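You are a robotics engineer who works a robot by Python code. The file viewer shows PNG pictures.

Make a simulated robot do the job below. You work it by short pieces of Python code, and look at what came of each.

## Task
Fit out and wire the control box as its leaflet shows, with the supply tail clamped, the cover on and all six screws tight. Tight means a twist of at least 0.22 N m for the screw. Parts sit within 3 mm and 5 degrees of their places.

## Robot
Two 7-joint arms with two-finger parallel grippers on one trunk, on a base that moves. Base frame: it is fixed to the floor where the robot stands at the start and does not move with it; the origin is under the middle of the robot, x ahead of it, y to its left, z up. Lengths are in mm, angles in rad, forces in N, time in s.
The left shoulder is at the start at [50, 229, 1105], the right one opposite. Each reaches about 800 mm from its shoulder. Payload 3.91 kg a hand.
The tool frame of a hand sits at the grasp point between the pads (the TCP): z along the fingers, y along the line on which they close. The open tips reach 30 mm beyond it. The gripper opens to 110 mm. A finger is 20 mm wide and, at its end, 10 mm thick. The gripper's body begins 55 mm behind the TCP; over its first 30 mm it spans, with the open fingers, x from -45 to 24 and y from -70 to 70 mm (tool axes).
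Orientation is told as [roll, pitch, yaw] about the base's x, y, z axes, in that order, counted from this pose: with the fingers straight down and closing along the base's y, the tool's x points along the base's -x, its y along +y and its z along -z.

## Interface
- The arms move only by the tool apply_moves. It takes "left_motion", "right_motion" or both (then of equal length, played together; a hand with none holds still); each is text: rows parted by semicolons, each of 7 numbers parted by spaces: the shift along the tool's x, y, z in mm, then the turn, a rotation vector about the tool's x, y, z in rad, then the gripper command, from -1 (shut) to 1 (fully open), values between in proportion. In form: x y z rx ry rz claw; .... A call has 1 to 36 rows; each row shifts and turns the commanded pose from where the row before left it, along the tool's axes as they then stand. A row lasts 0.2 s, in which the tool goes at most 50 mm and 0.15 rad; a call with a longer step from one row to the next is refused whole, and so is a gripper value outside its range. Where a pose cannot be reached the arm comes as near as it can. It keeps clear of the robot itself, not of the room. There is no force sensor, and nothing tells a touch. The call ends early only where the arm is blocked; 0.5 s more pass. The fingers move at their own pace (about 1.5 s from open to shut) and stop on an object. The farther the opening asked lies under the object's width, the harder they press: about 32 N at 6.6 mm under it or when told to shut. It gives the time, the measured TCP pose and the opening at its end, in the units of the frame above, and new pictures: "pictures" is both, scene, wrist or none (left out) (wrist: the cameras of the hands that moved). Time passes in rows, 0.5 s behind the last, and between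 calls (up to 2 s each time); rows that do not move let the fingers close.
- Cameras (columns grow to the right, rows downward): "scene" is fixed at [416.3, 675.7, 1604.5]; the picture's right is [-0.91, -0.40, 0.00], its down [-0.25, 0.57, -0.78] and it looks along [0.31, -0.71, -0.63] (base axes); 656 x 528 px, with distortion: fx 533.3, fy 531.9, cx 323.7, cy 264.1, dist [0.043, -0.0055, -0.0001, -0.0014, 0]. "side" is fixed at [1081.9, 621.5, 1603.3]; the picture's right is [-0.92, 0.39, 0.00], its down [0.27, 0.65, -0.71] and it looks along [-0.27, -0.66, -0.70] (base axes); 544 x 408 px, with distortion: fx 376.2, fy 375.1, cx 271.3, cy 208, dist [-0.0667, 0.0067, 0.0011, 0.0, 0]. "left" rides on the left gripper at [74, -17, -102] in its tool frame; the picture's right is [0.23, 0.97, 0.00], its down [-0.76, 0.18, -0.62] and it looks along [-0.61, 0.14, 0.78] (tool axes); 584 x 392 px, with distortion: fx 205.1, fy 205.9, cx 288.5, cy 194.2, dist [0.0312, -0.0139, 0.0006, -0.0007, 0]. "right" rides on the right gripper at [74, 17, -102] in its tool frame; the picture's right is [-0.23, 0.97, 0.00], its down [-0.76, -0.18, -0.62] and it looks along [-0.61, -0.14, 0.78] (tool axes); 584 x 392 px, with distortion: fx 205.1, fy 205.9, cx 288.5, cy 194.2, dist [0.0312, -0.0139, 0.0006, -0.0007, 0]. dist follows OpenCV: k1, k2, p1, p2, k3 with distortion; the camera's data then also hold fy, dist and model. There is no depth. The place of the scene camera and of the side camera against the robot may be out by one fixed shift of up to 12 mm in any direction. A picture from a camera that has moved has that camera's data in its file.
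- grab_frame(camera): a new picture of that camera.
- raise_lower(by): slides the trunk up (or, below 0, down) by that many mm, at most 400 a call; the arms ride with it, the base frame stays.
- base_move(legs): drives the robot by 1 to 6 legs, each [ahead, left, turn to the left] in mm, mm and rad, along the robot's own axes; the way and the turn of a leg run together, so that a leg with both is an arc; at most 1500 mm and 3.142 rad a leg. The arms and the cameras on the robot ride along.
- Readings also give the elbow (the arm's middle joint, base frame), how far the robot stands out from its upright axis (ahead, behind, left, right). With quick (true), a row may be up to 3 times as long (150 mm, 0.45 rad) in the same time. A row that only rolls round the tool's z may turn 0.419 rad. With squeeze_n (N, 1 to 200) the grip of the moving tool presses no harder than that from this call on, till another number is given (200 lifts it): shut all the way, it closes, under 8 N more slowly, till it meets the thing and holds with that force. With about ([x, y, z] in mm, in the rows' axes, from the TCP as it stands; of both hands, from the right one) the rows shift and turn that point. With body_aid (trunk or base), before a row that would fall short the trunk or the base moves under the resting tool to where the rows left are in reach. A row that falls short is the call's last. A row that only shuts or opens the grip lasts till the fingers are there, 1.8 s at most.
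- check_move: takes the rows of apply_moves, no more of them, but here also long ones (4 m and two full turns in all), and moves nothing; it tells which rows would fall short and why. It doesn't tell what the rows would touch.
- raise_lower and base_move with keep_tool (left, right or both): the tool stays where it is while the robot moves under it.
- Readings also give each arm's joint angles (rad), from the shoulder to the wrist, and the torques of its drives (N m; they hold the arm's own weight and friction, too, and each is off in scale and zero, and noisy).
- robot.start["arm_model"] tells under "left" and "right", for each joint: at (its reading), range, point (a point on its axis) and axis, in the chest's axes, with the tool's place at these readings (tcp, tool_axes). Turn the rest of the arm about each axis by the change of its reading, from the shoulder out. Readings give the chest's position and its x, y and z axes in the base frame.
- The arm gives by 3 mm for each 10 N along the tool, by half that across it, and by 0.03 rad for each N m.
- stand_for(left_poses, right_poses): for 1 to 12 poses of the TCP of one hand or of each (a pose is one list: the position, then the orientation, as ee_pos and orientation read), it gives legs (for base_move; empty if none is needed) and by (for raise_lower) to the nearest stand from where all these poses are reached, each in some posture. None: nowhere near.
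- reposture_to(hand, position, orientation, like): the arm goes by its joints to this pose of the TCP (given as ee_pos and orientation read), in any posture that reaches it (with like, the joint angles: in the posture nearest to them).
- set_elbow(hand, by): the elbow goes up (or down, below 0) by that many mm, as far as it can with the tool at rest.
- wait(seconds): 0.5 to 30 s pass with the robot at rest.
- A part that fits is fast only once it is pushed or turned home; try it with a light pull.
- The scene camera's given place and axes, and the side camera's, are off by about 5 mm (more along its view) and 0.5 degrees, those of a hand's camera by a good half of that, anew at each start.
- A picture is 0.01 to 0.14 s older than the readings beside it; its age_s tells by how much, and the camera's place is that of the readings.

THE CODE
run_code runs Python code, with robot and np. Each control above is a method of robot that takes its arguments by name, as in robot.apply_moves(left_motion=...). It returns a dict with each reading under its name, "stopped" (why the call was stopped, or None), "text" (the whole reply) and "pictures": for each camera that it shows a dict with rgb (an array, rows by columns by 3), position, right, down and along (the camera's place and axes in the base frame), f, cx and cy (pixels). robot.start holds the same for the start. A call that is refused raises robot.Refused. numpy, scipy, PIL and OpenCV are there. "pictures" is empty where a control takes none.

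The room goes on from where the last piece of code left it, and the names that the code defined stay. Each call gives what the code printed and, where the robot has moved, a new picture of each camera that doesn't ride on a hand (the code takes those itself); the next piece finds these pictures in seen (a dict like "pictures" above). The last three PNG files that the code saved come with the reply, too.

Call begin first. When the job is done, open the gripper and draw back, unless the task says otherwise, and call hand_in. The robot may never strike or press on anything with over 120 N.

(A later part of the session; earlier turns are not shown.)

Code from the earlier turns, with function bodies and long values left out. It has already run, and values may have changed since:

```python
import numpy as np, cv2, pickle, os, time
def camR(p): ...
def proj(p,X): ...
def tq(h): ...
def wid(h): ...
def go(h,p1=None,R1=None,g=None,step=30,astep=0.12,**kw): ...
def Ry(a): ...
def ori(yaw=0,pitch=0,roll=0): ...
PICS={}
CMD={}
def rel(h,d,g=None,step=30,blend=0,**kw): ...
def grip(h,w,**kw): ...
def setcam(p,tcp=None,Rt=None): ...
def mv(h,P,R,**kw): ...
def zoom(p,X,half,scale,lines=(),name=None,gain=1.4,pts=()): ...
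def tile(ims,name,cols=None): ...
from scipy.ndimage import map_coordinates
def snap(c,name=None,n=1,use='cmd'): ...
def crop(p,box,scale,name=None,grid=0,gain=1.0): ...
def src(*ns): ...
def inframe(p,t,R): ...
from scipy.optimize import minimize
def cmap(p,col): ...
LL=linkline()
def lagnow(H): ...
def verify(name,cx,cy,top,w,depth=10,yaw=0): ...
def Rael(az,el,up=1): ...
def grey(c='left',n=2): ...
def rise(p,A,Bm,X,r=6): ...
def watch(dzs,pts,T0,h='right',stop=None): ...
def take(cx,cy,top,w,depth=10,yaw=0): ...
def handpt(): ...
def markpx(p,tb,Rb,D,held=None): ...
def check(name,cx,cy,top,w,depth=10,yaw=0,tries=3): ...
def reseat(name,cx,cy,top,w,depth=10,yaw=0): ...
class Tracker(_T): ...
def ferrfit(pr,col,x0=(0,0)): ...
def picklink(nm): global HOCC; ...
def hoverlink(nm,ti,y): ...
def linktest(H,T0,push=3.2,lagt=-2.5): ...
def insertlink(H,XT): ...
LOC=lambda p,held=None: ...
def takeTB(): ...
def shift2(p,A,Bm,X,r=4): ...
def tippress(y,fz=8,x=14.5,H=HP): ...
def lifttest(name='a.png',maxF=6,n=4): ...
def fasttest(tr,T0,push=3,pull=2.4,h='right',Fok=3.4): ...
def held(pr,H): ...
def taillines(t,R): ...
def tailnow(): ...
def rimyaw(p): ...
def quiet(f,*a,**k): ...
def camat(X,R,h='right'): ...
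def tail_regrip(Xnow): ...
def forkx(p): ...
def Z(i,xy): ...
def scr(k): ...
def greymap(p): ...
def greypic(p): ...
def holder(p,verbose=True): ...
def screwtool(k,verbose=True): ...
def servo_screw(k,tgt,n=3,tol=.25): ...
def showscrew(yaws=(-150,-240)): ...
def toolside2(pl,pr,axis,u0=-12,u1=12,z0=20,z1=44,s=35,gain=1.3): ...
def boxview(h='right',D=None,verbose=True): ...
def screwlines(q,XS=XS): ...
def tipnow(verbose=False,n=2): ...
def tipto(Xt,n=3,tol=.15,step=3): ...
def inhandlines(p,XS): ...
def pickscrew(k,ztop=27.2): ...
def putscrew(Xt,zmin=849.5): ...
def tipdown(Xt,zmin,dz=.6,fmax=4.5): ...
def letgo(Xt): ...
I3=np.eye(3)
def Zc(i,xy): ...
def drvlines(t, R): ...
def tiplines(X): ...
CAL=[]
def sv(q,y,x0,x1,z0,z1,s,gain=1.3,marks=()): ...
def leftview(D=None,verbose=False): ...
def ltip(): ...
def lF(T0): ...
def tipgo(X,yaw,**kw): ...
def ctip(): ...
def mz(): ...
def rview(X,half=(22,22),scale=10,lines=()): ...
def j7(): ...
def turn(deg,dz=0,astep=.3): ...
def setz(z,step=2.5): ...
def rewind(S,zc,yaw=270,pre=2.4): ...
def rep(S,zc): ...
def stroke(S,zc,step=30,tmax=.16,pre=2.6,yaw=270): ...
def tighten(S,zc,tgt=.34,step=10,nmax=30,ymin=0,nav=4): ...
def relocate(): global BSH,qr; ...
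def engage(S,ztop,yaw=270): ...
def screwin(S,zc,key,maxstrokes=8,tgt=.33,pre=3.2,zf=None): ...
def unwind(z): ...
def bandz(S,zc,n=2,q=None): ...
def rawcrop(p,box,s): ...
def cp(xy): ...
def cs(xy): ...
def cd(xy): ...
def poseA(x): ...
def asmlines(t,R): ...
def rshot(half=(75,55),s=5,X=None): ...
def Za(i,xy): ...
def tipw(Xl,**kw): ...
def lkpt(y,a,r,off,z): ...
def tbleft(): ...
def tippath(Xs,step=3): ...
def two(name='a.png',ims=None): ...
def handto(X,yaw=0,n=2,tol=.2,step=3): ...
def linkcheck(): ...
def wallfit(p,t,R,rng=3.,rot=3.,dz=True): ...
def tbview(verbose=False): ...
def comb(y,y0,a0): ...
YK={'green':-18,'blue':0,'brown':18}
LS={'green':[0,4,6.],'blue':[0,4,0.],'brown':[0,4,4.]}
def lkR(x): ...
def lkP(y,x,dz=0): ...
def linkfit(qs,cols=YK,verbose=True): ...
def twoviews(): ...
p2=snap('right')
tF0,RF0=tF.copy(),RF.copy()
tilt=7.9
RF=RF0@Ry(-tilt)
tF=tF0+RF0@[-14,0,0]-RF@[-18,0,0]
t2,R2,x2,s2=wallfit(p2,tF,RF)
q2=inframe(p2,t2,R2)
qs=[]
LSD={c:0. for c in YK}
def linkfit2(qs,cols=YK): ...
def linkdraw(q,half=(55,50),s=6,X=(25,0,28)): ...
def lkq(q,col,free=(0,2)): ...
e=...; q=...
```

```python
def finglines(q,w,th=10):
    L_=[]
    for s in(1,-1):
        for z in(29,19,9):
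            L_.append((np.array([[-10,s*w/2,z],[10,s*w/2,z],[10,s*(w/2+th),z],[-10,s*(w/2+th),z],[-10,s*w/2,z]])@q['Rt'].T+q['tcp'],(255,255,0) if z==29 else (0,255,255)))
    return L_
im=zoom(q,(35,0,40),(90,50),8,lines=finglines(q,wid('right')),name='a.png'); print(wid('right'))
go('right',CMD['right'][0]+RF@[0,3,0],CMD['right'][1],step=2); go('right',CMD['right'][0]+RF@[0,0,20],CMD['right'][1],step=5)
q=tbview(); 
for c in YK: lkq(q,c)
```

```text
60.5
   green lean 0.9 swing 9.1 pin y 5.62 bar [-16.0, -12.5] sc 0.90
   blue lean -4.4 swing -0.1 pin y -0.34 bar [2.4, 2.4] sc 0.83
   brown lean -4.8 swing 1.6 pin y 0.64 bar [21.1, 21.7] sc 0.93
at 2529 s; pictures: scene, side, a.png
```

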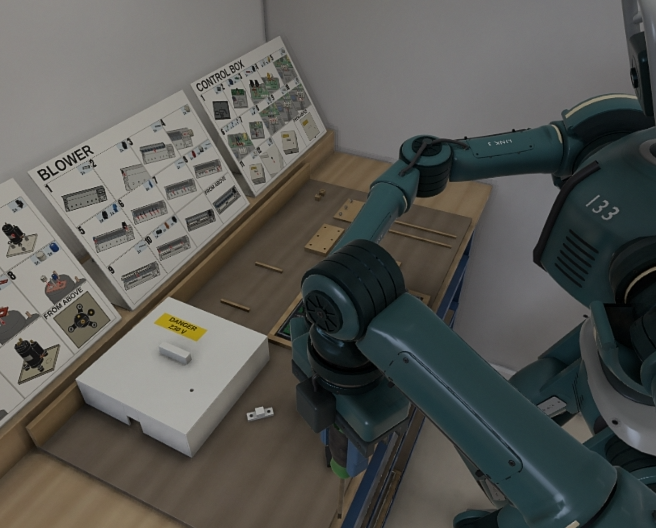

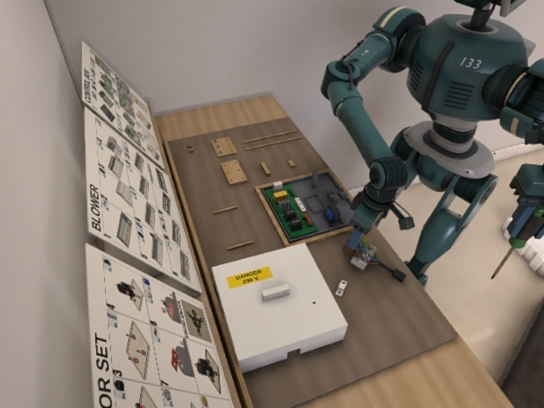

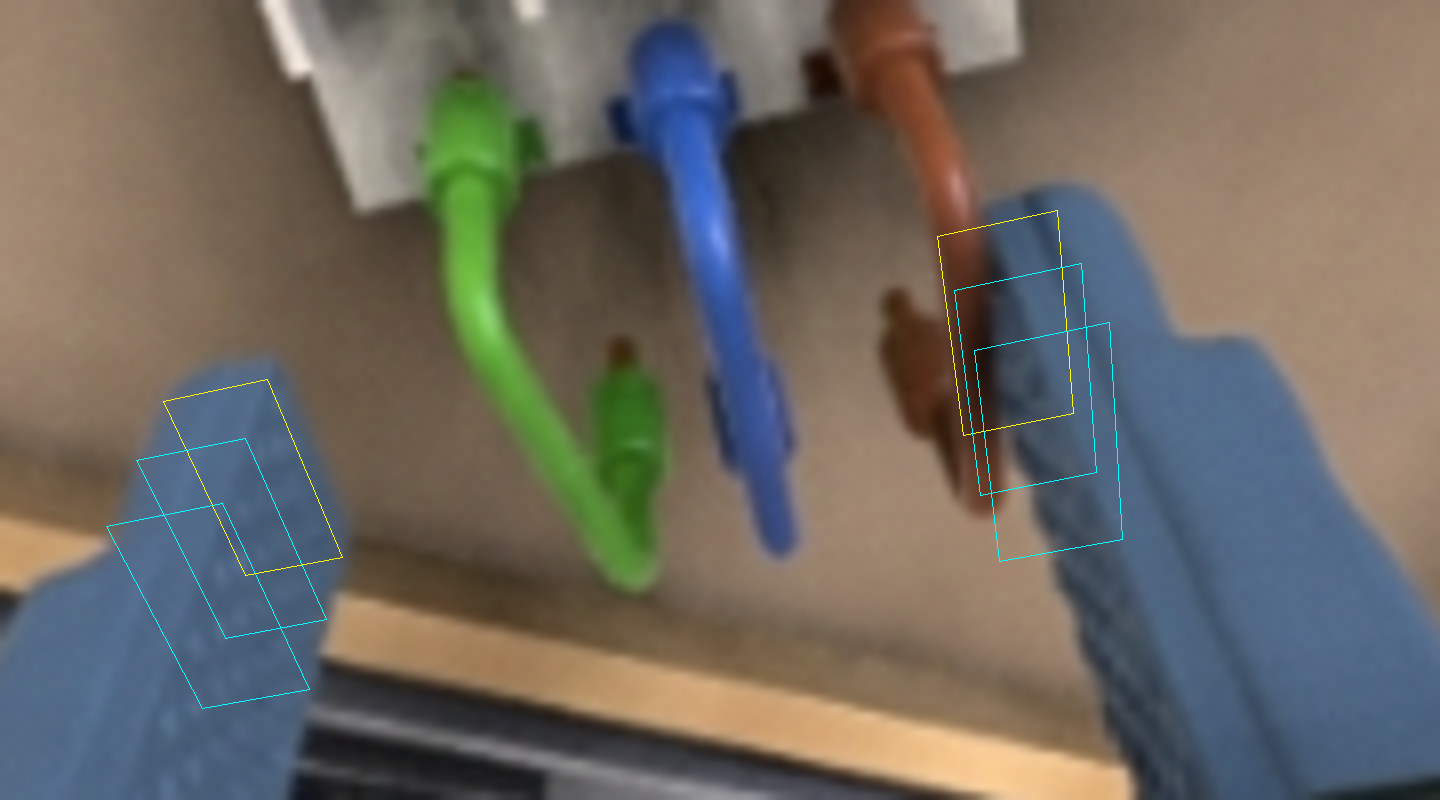

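```python
p=snap('right')
print(p.keys())
print('cam in tool',p['Rt'].T@(p['position']-p['tcp']), [ (p['Rt'].T@np.array(p[k])).round(4) for k in('right','down','along')])
print(p['tcp'],p['cmd'][0],p['meas'][0])
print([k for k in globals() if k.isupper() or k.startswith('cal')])
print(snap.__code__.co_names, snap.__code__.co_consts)
pt=inframe(p,p['tcp'],p['Rt']); pt['tcp']=np.zeros(3); pt['Rt']=I3
im=zoom(pt,(0,0,25),(90,50),8,lines=finglines(pt,wid('right')),name='a.png')
```

```text
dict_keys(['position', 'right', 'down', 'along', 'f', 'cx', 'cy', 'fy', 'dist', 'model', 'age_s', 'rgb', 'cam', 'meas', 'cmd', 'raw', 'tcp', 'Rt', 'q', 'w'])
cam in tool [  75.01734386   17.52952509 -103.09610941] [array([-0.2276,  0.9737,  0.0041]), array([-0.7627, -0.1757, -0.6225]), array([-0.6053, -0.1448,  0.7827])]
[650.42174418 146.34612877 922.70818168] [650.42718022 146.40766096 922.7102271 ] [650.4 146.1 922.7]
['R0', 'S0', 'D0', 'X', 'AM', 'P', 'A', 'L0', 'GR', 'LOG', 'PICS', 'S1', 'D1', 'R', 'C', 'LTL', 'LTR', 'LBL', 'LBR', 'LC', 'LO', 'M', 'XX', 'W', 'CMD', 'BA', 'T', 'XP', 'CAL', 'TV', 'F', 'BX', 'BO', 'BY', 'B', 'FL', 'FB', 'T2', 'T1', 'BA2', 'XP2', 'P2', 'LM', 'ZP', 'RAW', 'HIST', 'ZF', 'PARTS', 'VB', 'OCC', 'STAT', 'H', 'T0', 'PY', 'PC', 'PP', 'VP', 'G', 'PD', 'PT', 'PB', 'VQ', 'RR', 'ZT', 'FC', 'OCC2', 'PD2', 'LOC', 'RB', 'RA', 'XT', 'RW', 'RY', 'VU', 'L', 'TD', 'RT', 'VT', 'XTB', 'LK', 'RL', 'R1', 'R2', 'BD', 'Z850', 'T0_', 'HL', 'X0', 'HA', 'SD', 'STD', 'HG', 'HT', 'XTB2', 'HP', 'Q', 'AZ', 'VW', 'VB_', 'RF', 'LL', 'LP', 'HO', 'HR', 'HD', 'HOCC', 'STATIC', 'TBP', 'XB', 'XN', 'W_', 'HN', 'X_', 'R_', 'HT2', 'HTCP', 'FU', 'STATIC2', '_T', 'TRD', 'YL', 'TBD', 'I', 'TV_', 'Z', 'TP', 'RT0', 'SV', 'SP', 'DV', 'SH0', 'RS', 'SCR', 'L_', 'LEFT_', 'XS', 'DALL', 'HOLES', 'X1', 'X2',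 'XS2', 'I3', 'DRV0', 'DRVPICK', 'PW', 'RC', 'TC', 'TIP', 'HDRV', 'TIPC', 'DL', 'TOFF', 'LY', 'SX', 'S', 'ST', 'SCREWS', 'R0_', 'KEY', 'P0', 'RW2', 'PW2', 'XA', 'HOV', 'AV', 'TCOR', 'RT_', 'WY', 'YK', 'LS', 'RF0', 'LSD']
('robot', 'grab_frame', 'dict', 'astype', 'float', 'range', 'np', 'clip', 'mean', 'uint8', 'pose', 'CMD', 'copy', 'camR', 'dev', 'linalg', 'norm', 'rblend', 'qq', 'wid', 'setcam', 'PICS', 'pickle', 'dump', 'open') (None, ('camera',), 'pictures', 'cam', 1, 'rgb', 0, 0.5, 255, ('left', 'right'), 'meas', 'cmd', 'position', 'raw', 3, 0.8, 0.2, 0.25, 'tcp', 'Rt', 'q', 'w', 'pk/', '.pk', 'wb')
at 2529 s; pictures: a.png
```

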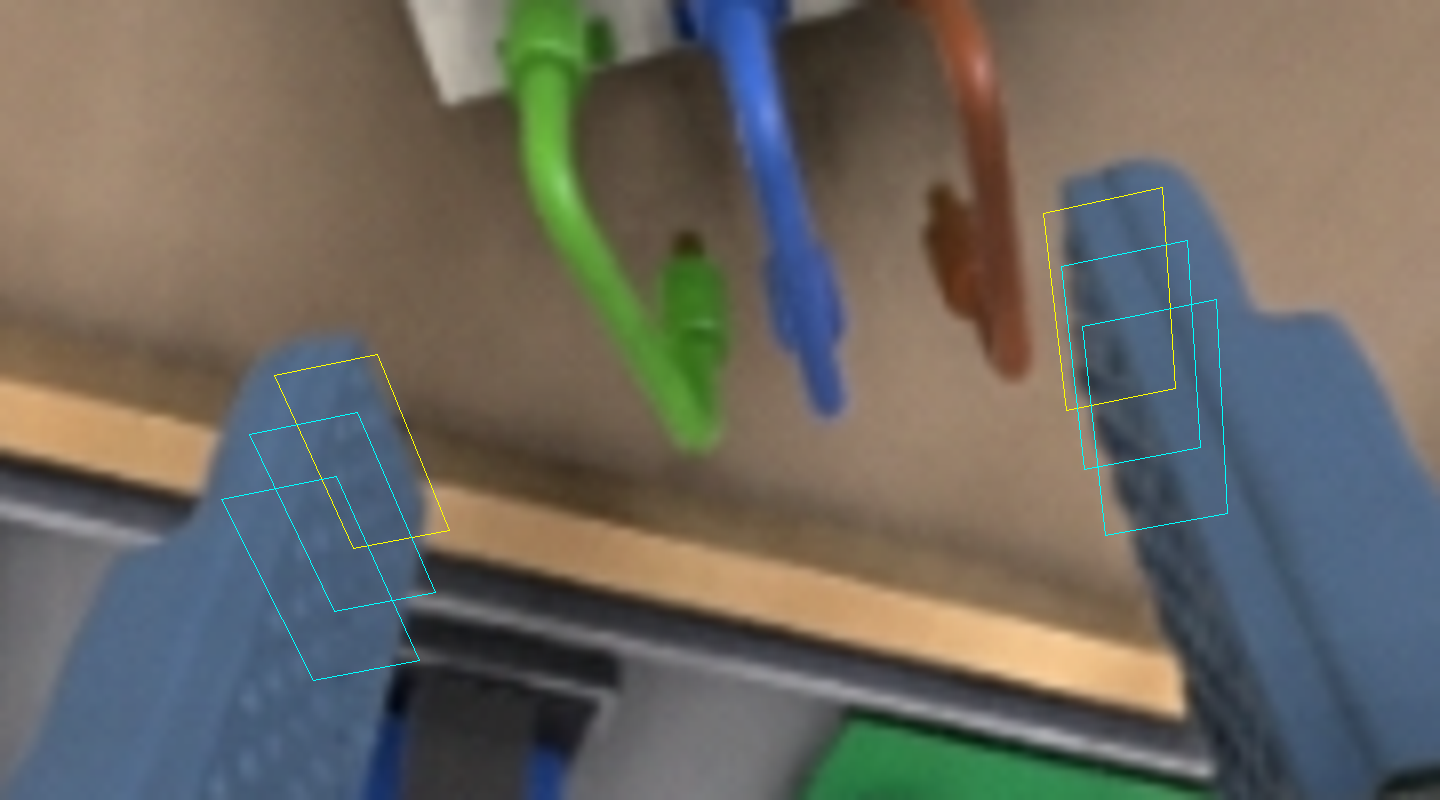

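```python
import glob,os
print(type(PICS), len(PICS))
print(q['Rt'].T@(q['position']-q['tcp']), [ (q['Rt'].T@np.array(q[k])).round(4) for k in('right','down','along')])
print(proj(q,np.array([[10,30.25,29],[10,-30.25,29]])@q['Rt'].T+q['tcp']), proj(pt,np.array([[10,30.25,29],[10,-30.25,29]])))
tile([crop(q,(200,110,400,230),5),crop(p,(200,110,400,230),5)],'a.png',1)
```

```text
<class 'dict'> 166
[  75.01734386   17.52952509 -103.09610941] [array([-0.2276,  0.9737,  0.0041]), array([-0.7627, -0.1757, -0.6224]), array([-0.6054, -0.1448,  0.7827])]
[[328.93785729 143.14286861]
 [245.65736992 160.79386606]] [[328.93785729 143.14286861]
 [245.65736992 160.79386606]]
at 2529 s; pictures: a.png
```

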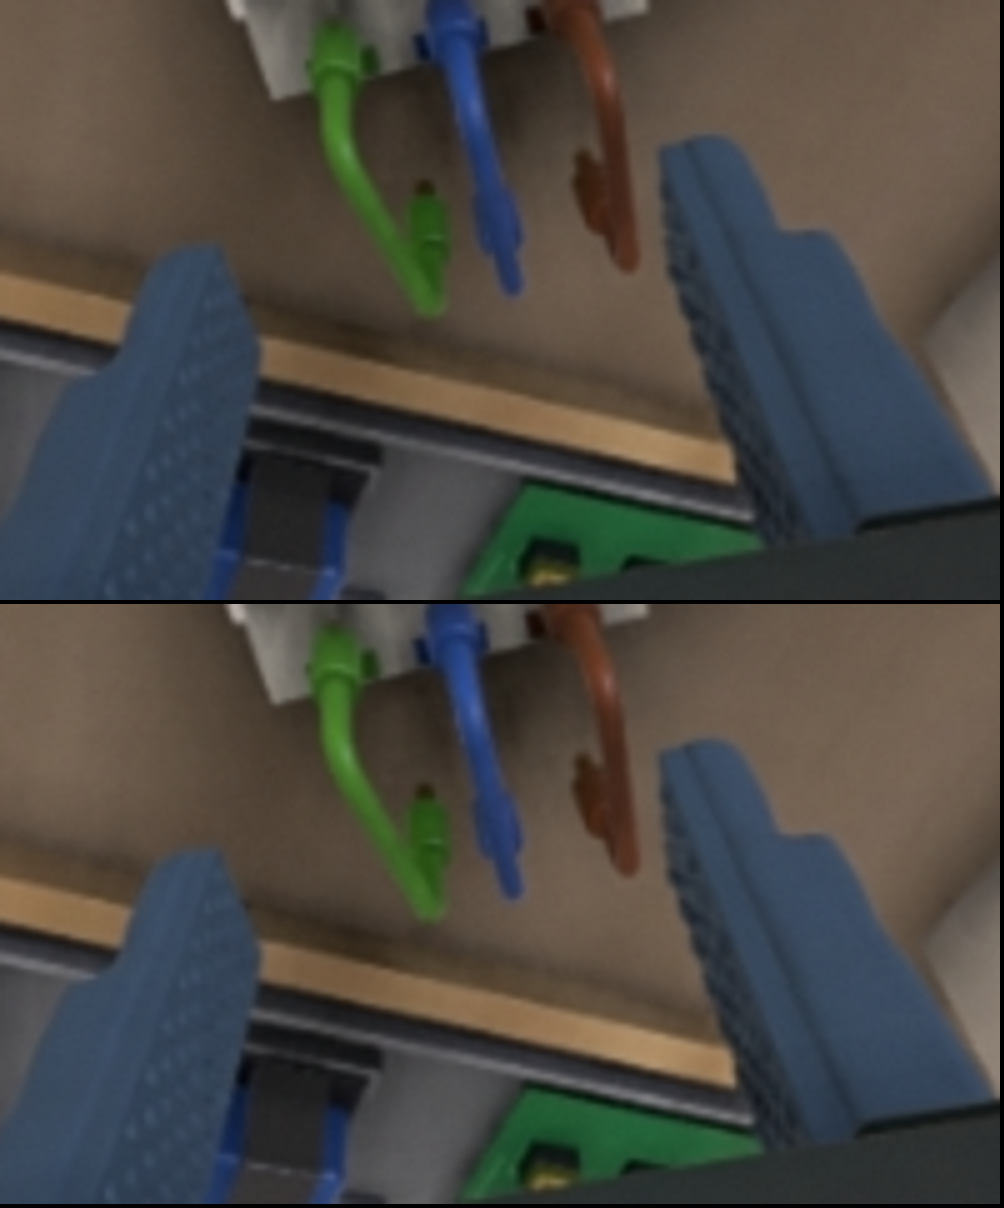

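```python
def jawedge(p):
    a=p['rgb'].astype(np.float32)+5; s=a.sum(2); m=((a[...,2]-a[...,0])/s); m2=(a[...,1]-a[...,0])/s
    out=[]
    ys=np.arange(0,60,.1)
    for sg in(1,-1):
        es=[]
        for z in(-8,-4,0):
            X=np.stack([np.full_like(ys,11.),sg*(ys+wid('right')/2-5),np.full_like(ys,z)],1)@p['Rt'].T+p['tcp']
            v=map_coordinates(m,proj(p,X)[:,::-1].T,order=1); i=np.where((v[100:]<.04))[0]; es.append(ys[100+i[0]]-5 if len(i) else np.nan)
        out.append(np.nanmedian(es))
    return np.round(out,2)
pA=snap('right'); ims=[crop(pA,(200,130,400,230),4)]; print(jawedge(pA))
go('right',CMD['right'][0]+RF@[0,0,15],CMD['right'][1],step=5)
for d in(-2,-2,2,2):
    go('right',CMD['right'][0]+RF@[0,d,0],CMD['right'][1],step=1); p=snap('right'); print(d,jawedge(p),wid('right'))
ims.append(crop(p,(200,130,400,230),4))
grip('right',100); grip('right',60); p=snap('right'); print(jawedge(p),wid('right')); ims.append(crop(p,(200,130,400,230),4))
go('right',CMD['right'][0]+RF@[0,0,-15],CMD['right'][1],step=5); p=snap('right'); print(jawedge(p),wid('right')); ims.append(crop(p,(200,130,400,230),4))
tile(ims,'a.png',2)
```

```text
[16.7 17.3]
-2 [18.  14.2] 60.5
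-2 [18.3 14.9] 60.5
2 [17.9 15.7] 60.5
2 [18.5 14.5] 60.5
[18.  15.2] 60.7
[18.2 15.4] 60.7
at 2536 s; pictures: scene, side, a.png
```

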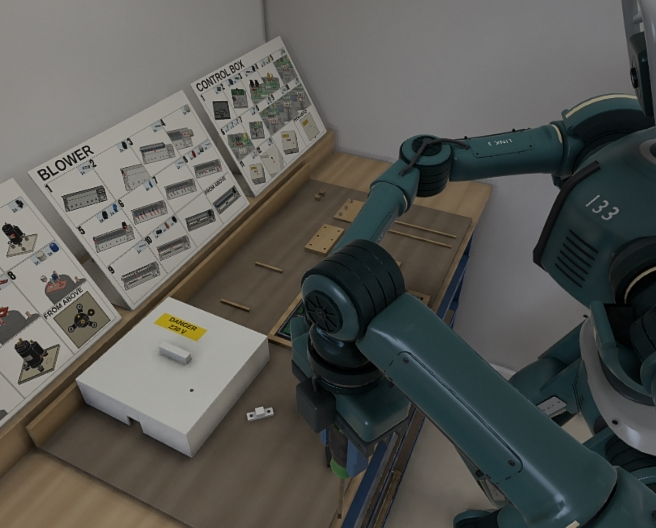

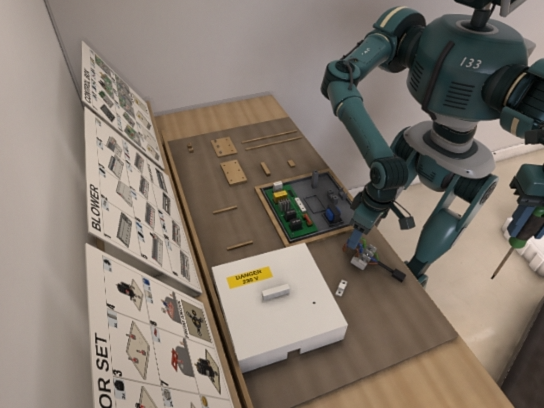

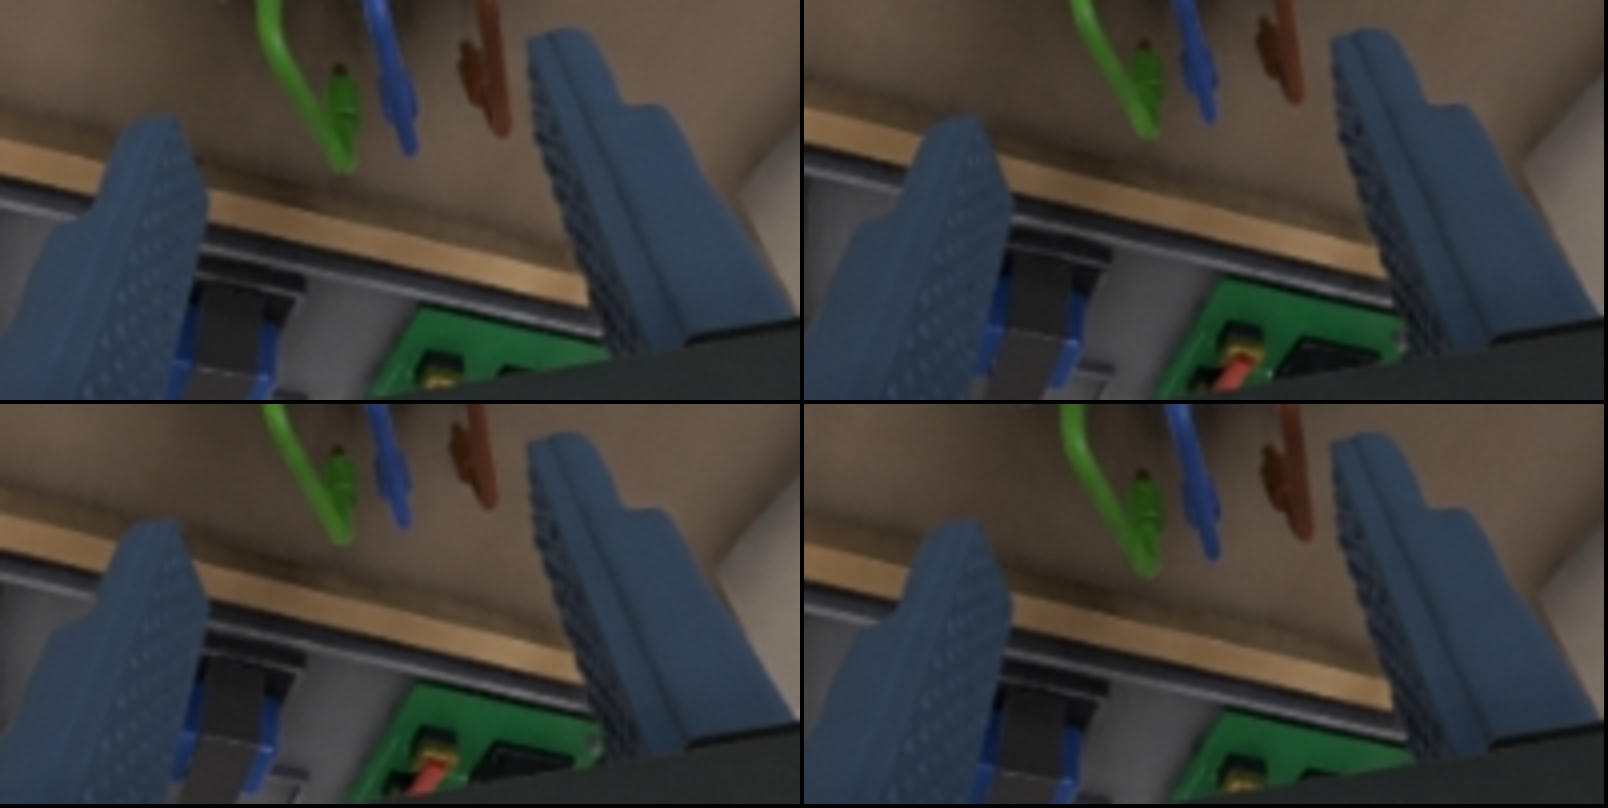

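```python
go('right',tF+RF@[24,-44,86],RF@ori(0),step=8); q=handto([24,-44.2,83],0,n=3)
for c in YK: lkq(q,c)
i1=zoom(q,(25,-8,40),(55,45),7,lines=finglines(q,64.8,10.5))
T0=tq('right')
go('right',CMD['right'][0]+RF@[0,0,-5],CMD['right'][1],step=2); q=handto([24,-44.2,78],0,n=1)
i2=zoom(q,(25,-8,40),(55,45),7,lines=finglines(q,64.8,10.5)); tile([i1,i2],'a.png',2)
for c in ('green','blue'): lkq(q,c)
```

```text
hand [ 23.14 -43.9   81.97] yaw -0.08
   green lean 1.0 swing 8.9 pin y 5.52 bar [-16.2, -12.7] sc 0.87
   blue lean -4.4 swing 0.6 pin y 0.05 bar [2.6, 2.8] sc 0.47
   brown lean -4.9 swing 2.3 pin y 1.12 bar [21.3, 22.2] sc 0.80
hand [ 25.39 -46.46  77.27] yaw 0.08
   green lean 0.6 swing 9.1 pin y 5.62 bar [-15.9, -12.3] sc 0.82
   blue lean -4.0 swing 3.4 pin y 1.82 bar [3.1, 4.4] sc 0.49
at 2541 s; pictures: scene, side, a.png
```

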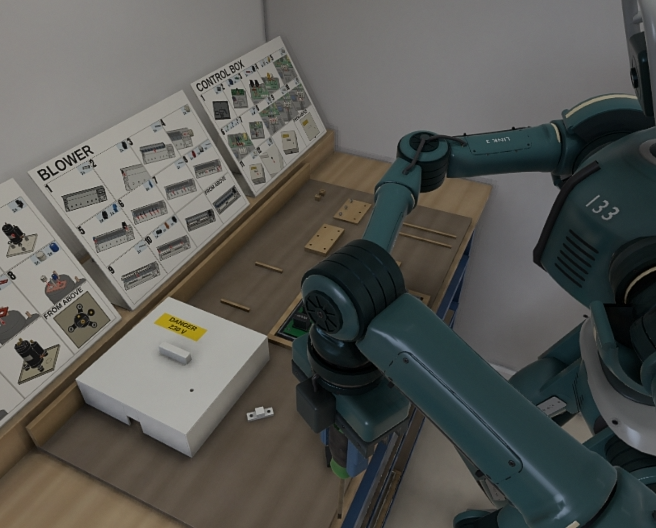

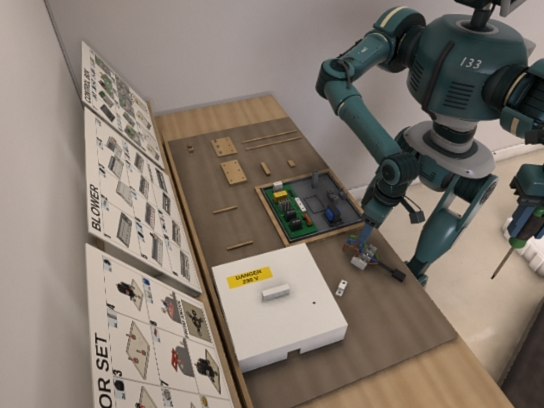

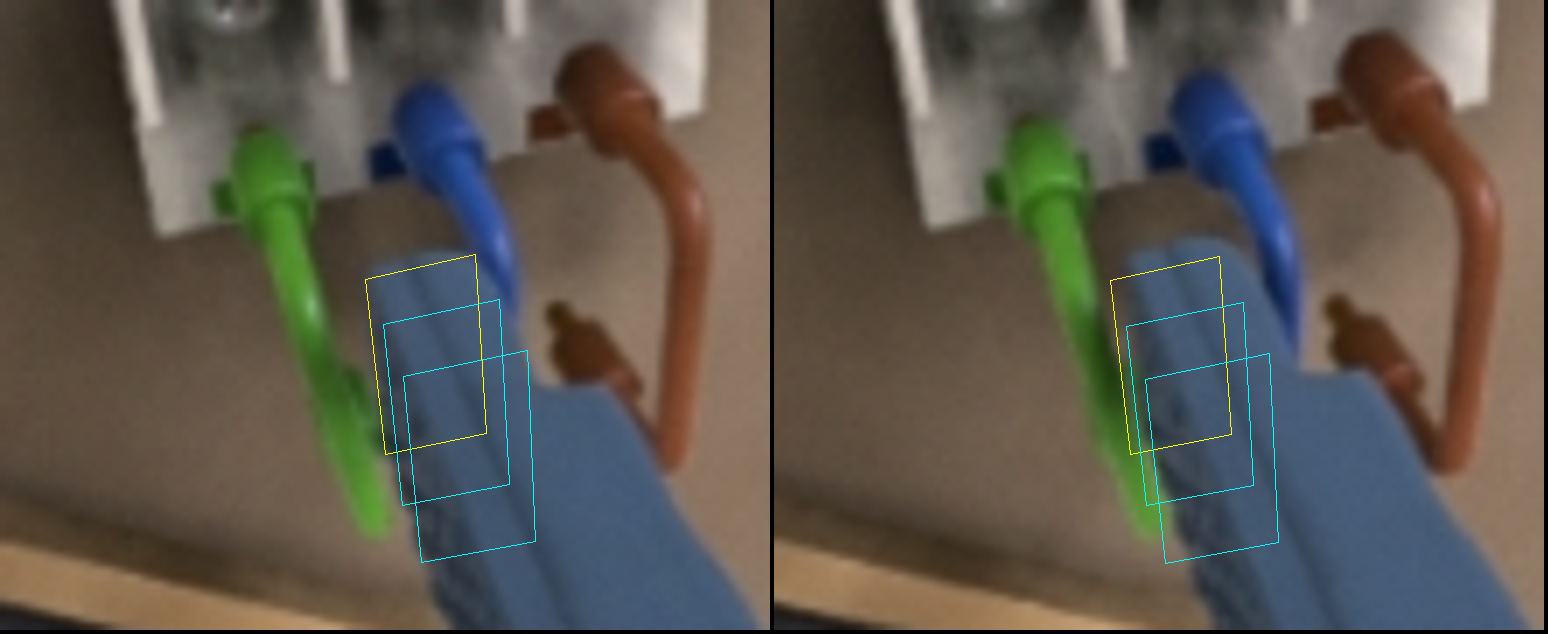

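```python
print(q['Rt'].T@(q['position']-q['tcp']), [ (q['Rt'].T@np.array(q[k])).round(4) for k in('right','down','along')])
qa=tbview(True); print(qa['tcp'], qa['Rt'].T@(qa['position']-qa['tcp']))
robot.wait(seconds=.5)
qb=tbview(True); print(qb['tcp'])
for nm,v in(('q',q),('qa',qa),('qb',qb)):
    A_=cv2.cvtColor(v['rgb'],cv2.COLOR_RGB2GRAY).astype(np.float32); B_=cv2.cvtColor(pA['rgb'],cv2.COLOR_RGB2GRAY).astype(np.float32)
    print(nm,'body',cv2.phaseCorrelate(B_[250:380,150:450],A_[250:380,150:450]),v['age_s'])
tile([crop(v,(200,130,400,300),4) for v in(pA,q,qa,qb)],'a.png',2)
```

```text
[  74.17468955   19.23545093 -102.68261797] [array([-0.2267,  0.974 , -0.0004]), array([-0.7635, -0.178 , -0.6208]), array([-0.6047, -0.1404,  0.784 ])]
wallfit [-0.12  1.61 -0.36 -0.2 ] 97.9
[ 25.37718941 -46.46345657  77.29136657] [  74.17468955   19.23545093 -102.68261797]
wallfit [-0.31  1.62  0.08 -0.49] 96.8
[ 25.21303553 -46.73509357  77.58679944]
q body ((0.01417735117215102, 0.4931348980561552), 0.9414622365692515) 0.085
qa body ((0.023227673057760967, 0.4744804839189811), 0.9322695734471451) 0.085
qb body ((0.023844755781340154, 0.4797560919835462), 0.9466174900384596) 0.094
at 2541 s; pictures: scene, side, a.png
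```

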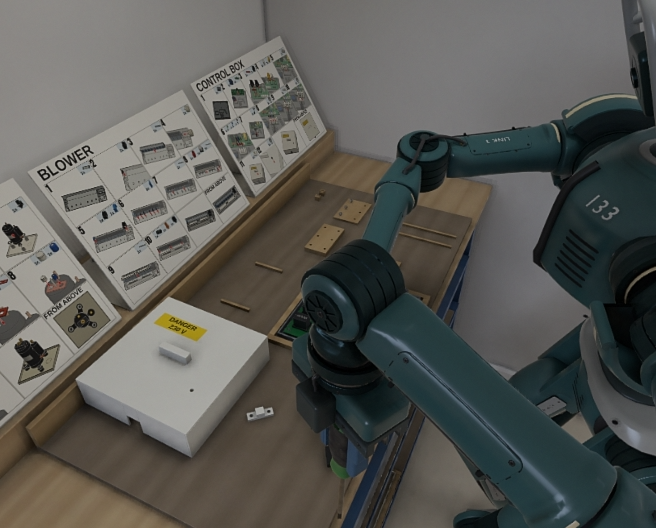

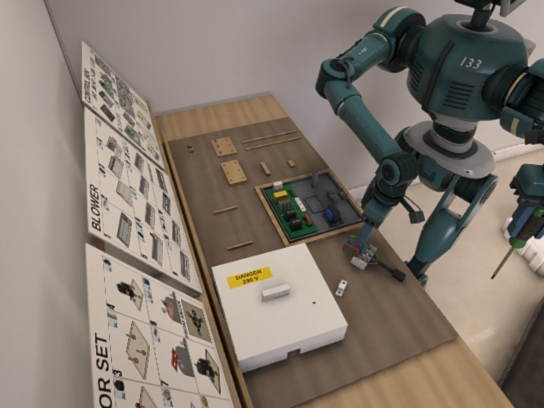

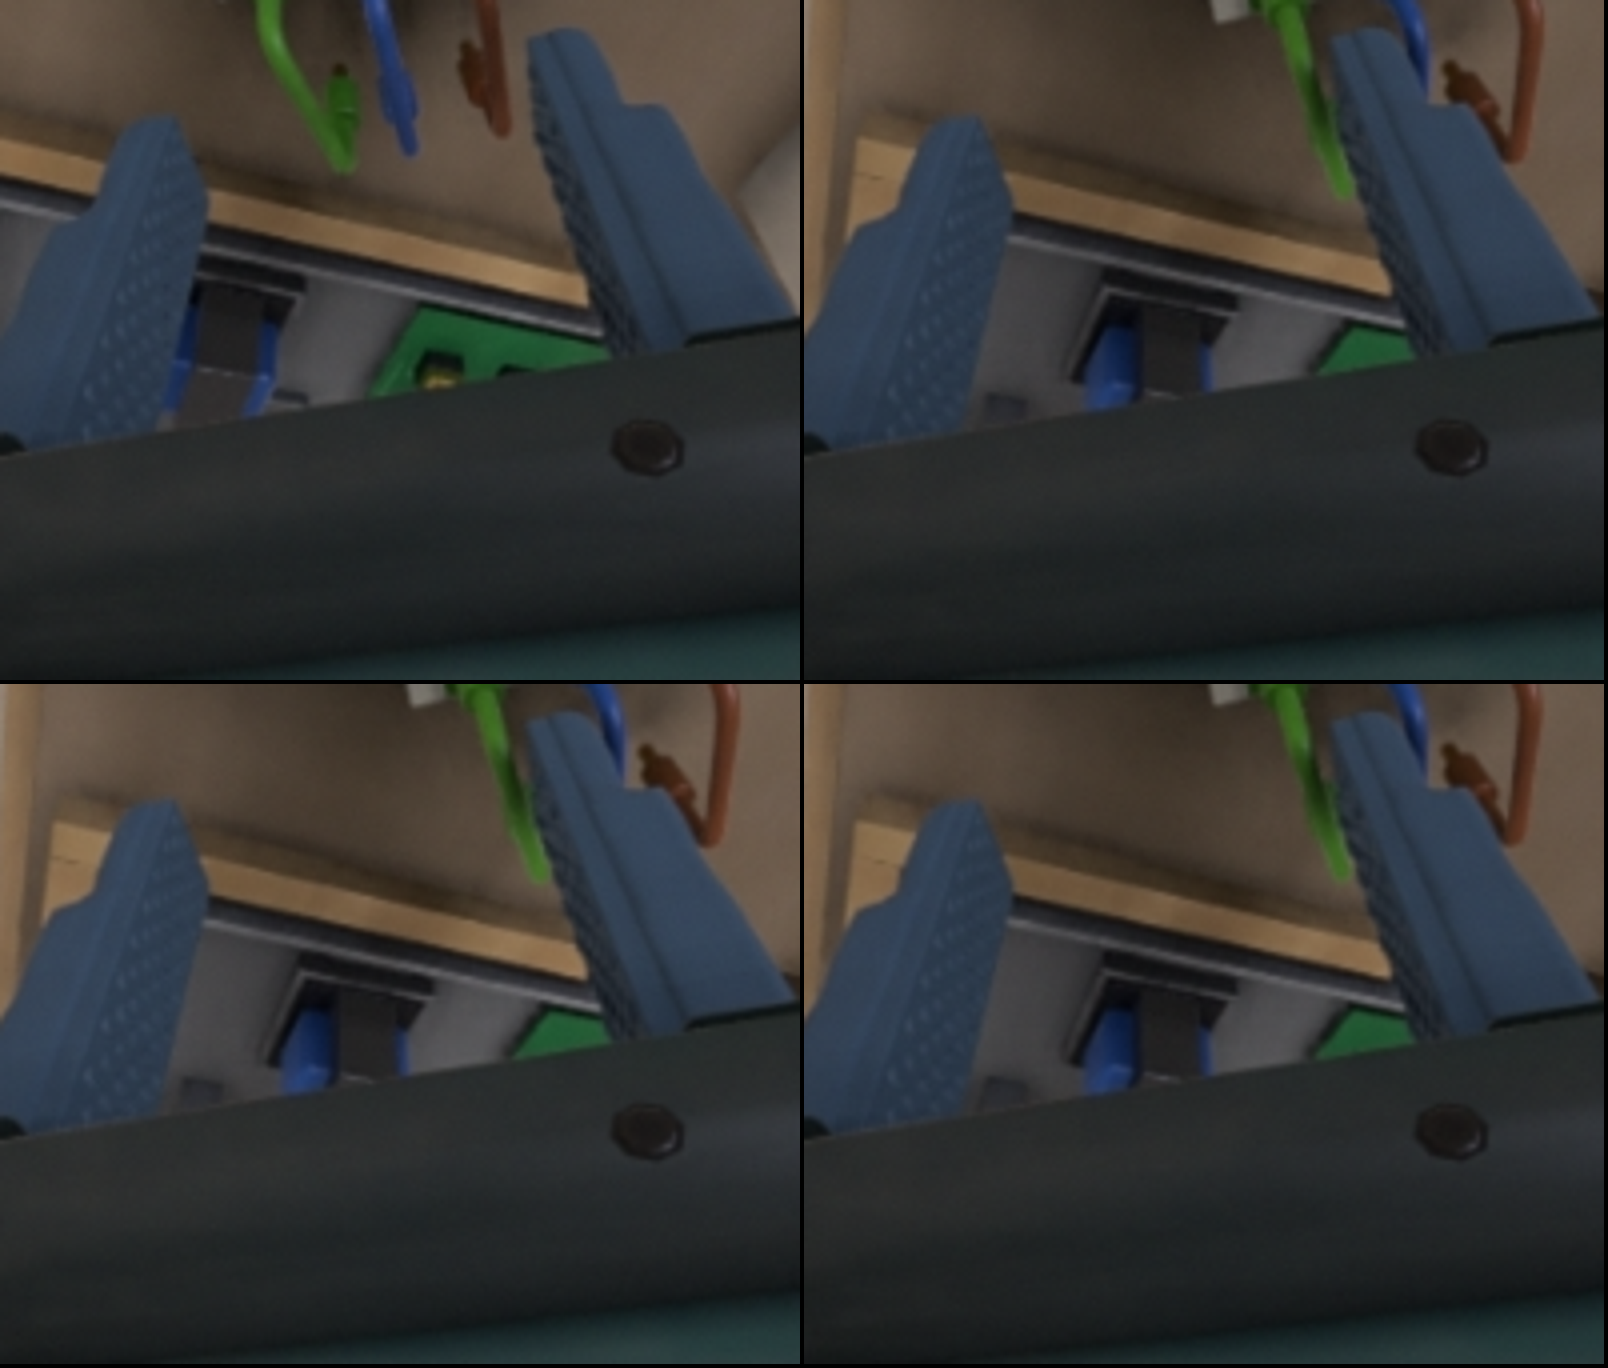

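```python
import dis
p=snap('right'); print('cam in tool',p['Rt'].T@(p['position']-p['tcp']))
print(p['tcp'],p['cmd'][0],p['meas'][0],p['raw'])
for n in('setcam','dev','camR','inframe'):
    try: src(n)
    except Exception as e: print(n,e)
print(CAL)
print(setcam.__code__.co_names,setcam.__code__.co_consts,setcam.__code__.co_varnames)
dis.dis(snap)
```

```text
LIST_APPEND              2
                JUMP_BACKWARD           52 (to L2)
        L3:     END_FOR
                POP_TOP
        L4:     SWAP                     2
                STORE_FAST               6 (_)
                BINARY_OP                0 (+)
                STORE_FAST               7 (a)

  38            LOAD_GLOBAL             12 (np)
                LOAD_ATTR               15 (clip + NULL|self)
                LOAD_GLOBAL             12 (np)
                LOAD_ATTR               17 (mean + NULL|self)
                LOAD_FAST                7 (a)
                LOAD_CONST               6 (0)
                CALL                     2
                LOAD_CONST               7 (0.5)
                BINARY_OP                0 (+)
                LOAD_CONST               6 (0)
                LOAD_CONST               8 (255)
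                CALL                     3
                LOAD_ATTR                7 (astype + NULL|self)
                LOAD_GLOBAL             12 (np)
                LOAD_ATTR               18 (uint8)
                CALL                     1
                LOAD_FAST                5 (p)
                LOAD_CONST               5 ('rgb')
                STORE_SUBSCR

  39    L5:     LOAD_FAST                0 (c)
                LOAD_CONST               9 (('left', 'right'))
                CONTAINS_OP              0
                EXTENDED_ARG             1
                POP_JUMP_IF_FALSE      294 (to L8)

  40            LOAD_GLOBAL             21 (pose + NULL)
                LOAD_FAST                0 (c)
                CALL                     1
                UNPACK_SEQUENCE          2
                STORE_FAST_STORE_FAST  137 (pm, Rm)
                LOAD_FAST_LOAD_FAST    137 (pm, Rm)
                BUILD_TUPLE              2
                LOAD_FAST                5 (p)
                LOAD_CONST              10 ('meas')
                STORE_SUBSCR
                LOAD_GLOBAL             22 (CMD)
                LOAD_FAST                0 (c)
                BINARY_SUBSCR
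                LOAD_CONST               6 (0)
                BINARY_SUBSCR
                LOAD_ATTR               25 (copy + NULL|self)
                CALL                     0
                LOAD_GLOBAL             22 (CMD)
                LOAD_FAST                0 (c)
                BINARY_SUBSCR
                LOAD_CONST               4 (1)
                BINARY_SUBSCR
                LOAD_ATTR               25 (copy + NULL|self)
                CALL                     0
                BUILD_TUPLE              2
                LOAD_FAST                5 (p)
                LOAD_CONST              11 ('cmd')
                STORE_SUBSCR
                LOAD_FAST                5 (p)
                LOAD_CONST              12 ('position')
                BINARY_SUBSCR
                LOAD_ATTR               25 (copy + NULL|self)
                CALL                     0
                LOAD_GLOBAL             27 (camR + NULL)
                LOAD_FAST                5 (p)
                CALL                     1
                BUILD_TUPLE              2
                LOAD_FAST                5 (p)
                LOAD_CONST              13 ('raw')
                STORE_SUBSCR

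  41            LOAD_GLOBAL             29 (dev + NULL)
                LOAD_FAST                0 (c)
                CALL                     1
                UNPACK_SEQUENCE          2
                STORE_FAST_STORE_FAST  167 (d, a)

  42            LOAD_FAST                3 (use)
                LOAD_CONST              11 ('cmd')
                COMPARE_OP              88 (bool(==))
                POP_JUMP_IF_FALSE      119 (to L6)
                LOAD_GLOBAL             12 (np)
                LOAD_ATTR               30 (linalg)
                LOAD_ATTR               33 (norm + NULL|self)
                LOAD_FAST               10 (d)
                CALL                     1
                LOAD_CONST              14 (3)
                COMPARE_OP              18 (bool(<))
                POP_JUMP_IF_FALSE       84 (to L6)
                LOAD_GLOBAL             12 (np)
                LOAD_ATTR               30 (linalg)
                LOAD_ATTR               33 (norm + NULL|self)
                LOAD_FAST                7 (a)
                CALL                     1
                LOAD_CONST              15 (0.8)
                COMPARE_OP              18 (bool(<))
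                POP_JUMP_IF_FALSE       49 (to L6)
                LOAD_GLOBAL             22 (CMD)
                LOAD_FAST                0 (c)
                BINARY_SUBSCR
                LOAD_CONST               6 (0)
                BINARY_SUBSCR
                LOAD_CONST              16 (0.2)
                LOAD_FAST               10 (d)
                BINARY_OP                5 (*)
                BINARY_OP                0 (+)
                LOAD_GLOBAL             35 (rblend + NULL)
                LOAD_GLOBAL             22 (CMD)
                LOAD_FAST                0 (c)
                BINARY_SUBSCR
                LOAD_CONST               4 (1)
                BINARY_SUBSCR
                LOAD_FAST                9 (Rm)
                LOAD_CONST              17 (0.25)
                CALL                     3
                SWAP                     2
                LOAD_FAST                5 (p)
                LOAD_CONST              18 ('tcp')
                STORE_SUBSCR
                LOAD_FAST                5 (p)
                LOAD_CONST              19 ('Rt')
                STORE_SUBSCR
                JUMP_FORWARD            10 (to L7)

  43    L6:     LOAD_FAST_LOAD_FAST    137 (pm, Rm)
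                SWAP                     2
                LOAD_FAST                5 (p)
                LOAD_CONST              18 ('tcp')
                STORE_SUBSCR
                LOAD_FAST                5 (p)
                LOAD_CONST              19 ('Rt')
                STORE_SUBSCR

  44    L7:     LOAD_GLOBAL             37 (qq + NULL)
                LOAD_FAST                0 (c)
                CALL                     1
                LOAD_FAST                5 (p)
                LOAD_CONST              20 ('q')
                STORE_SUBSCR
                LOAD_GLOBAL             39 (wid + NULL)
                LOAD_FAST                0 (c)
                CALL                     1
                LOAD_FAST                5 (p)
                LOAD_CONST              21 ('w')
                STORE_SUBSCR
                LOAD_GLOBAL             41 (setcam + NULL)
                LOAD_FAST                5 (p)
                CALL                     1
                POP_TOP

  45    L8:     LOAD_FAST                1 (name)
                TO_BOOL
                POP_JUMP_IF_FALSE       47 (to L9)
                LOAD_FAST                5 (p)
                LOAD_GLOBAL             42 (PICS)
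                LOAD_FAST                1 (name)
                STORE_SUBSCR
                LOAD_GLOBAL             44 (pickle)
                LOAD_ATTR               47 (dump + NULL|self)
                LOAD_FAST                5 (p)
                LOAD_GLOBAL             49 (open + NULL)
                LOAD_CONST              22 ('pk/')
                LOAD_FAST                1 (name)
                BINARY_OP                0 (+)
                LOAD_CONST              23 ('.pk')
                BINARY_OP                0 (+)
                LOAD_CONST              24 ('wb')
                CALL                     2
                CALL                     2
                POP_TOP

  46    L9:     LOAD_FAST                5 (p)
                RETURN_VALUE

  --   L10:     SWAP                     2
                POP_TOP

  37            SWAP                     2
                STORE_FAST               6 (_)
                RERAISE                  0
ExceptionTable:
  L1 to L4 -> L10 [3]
at 2541 s; pictures: none, as the robot has not moved
```

```python
print('cam in tool',p['Rt'].T@(p['position']-p['tcp']))
print(p['tcp'],p['cmd'][0],p['meas'][0],p['raw'])
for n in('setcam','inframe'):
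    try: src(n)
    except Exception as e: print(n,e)
print(CAL)
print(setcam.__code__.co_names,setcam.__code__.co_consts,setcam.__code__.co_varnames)
print(' '.join('%s:%s'%(i.opname[:9],i.argrepr) for i in dis.get_instructions(setcam)))
```

```text
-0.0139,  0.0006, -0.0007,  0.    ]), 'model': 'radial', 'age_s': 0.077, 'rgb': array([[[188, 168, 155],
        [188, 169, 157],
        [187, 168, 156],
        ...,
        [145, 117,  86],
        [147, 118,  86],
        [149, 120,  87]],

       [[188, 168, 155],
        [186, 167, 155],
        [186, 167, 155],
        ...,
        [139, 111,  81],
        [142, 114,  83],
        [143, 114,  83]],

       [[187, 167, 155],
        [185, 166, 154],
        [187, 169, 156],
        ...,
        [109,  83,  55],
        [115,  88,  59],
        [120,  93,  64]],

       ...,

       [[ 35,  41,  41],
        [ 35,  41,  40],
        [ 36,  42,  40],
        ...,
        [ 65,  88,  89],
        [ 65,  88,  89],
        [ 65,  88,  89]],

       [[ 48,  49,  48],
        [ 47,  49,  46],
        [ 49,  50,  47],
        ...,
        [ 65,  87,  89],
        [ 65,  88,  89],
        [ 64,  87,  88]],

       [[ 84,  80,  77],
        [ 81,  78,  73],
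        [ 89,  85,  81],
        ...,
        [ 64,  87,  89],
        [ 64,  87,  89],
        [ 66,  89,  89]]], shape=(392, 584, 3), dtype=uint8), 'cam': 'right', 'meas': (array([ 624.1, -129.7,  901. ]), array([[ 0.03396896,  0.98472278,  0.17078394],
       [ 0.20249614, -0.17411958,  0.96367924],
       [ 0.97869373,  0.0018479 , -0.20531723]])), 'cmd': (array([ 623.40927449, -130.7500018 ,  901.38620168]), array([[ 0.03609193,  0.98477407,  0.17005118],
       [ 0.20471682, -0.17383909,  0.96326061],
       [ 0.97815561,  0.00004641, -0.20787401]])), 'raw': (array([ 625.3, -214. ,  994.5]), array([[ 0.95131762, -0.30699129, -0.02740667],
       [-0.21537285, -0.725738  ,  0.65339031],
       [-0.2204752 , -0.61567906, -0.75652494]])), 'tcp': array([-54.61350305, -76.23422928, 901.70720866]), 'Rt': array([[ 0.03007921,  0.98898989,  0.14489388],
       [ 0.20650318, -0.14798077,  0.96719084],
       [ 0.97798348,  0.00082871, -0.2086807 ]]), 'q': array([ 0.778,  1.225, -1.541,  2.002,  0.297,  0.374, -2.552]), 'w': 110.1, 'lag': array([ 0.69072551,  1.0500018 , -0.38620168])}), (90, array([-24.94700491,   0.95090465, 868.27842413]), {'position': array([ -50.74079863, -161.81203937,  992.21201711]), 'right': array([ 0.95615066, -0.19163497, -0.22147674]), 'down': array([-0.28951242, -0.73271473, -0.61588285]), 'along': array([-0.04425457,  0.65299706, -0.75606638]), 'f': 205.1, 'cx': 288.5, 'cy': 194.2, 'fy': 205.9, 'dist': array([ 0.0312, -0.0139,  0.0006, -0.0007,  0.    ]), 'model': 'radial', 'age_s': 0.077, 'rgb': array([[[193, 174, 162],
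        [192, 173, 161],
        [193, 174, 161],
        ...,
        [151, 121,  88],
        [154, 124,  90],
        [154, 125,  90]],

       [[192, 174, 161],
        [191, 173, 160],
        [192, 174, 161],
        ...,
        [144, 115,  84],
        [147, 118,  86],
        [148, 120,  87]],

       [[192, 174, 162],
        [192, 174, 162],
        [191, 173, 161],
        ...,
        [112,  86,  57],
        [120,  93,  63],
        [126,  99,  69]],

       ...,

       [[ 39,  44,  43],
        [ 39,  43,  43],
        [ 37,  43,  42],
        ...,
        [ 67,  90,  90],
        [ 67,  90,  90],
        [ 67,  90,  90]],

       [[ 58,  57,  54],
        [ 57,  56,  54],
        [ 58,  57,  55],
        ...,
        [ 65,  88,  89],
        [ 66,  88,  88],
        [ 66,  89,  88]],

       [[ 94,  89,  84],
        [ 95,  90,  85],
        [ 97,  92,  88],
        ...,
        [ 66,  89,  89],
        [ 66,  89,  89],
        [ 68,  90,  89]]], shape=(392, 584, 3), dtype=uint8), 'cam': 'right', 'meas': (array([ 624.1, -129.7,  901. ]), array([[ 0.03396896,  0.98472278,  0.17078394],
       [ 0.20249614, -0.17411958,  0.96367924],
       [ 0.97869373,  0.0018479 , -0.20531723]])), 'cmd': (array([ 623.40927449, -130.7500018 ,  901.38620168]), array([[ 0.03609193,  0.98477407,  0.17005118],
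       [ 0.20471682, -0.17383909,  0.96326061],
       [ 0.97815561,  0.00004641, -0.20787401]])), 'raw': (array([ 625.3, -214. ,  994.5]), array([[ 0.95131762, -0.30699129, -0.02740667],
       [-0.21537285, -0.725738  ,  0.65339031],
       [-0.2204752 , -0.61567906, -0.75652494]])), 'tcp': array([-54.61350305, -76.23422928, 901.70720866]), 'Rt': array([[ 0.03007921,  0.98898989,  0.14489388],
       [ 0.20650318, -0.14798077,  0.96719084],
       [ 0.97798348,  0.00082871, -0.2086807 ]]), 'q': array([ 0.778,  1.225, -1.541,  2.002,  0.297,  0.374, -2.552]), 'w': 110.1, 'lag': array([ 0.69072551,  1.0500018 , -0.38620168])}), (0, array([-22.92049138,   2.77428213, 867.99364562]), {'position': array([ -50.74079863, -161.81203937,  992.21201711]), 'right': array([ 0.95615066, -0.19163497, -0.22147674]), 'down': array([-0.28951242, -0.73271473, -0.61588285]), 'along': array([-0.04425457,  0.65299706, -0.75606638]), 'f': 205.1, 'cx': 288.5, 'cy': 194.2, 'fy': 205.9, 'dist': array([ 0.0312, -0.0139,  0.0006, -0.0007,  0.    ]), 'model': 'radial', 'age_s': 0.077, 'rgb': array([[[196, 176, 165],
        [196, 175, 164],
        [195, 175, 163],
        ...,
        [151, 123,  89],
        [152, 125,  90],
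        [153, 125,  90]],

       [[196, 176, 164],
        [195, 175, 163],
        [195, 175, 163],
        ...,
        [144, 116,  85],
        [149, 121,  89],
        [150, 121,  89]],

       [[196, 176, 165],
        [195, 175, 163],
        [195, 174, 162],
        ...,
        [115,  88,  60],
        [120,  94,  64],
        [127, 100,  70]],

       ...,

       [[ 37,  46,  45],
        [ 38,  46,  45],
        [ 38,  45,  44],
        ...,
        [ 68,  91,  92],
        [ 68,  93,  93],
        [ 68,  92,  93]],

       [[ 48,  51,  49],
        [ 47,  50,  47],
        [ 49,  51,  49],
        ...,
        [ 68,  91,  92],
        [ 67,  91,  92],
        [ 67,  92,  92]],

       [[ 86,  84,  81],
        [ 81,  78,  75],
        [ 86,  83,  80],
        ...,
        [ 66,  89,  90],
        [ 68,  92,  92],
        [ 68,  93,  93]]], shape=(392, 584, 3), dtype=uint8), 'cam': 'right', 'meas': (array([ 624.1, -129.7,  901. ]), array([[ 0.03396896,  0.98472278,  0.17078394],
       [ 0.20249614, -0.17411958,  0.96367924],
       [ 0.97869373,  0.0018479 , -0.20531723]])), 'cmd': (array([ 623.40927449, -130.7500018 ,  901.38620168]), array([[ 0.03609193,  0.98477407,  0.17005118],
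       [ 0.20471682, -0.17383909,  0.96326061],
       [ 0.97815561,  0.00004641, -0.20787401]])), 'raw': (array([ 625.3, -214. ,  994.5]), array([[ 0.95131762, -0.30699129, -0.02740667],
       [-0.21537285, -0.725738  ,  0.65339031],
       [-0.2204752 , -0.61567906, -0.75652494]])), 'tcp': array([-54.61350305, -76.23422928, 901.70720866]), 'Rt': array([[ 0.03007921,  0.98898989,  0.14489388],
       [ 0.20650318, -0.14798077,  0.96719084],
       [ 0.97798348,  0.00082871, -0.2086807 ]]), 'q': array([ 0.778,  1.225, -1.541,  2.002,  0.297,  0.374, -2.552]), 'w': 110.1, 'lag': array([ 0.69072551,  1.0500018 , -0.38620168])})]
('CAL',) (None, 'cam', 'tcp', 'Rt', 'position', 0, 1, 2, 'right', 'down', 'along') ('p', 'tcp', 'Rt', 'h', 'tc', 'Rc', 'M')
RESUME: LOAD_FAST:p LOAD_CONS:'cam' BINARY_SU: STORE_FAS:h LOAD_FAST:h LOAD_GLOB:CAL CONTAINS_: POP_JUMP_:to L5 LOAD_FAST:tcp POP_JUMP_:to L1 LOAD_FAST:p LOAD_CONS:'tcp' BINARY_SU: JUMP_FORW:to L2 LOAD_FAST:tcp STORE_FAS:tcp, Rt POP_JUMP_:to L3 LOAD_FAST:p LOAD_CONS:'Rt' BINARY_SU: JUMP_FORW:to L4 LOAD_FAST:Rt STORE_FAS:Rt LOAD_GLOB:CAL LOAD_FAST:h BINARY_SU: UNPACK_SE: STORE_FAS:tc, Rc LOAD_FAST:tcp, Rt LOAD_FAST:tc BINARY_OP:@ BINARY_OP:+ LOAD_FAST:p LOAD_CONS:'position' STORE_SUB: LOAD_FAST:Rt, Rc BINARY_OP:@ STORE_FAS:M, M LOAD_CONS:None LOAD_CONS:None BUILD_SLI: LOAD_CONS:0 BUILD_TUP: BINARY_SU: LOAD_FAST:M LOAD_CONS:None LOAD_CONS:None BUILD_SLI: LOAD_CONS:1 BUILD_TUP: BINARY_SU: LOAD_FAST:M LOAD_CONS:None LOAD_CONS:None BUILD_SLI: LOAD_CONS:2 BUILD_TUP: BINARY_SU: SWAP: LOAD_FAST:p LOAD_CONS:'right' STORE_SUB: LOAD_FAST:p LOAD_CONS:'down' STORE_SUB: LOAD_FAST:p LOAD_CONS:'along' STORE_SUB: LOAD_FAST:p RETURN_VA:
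at 2541 s; pictures: none, as the robot has not moved
```

```python
CAL_old=CAL
rows=[]
for k,v in PICS.items():
    if v.get('cam') in('left','right') and 'Rt' in v:
        tc=v['Rt'].T@(v['position']-v['tcp']); Rc=v['Rt'].T@camR(v); rows.append((k,v['cam'],tc,Rc))
last={}
for k,h,tc,Rc in rows:
    key=(h,tuple(tc.round(2)))
    last.setdefault(key,[]).append(k)
for key,ks in last.items(): print(key[0],[float(x) for x in key[1]],len(ks),ks[:2],ks[-1])
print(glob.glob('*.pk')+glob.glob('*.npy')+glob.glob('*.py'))
```

```text
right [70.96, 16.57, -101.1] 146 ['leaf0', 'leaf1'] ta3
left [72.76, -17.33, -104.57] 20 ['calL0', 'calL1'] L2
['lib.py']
at 2541 s; pictures: none, as the robot has not moved
```

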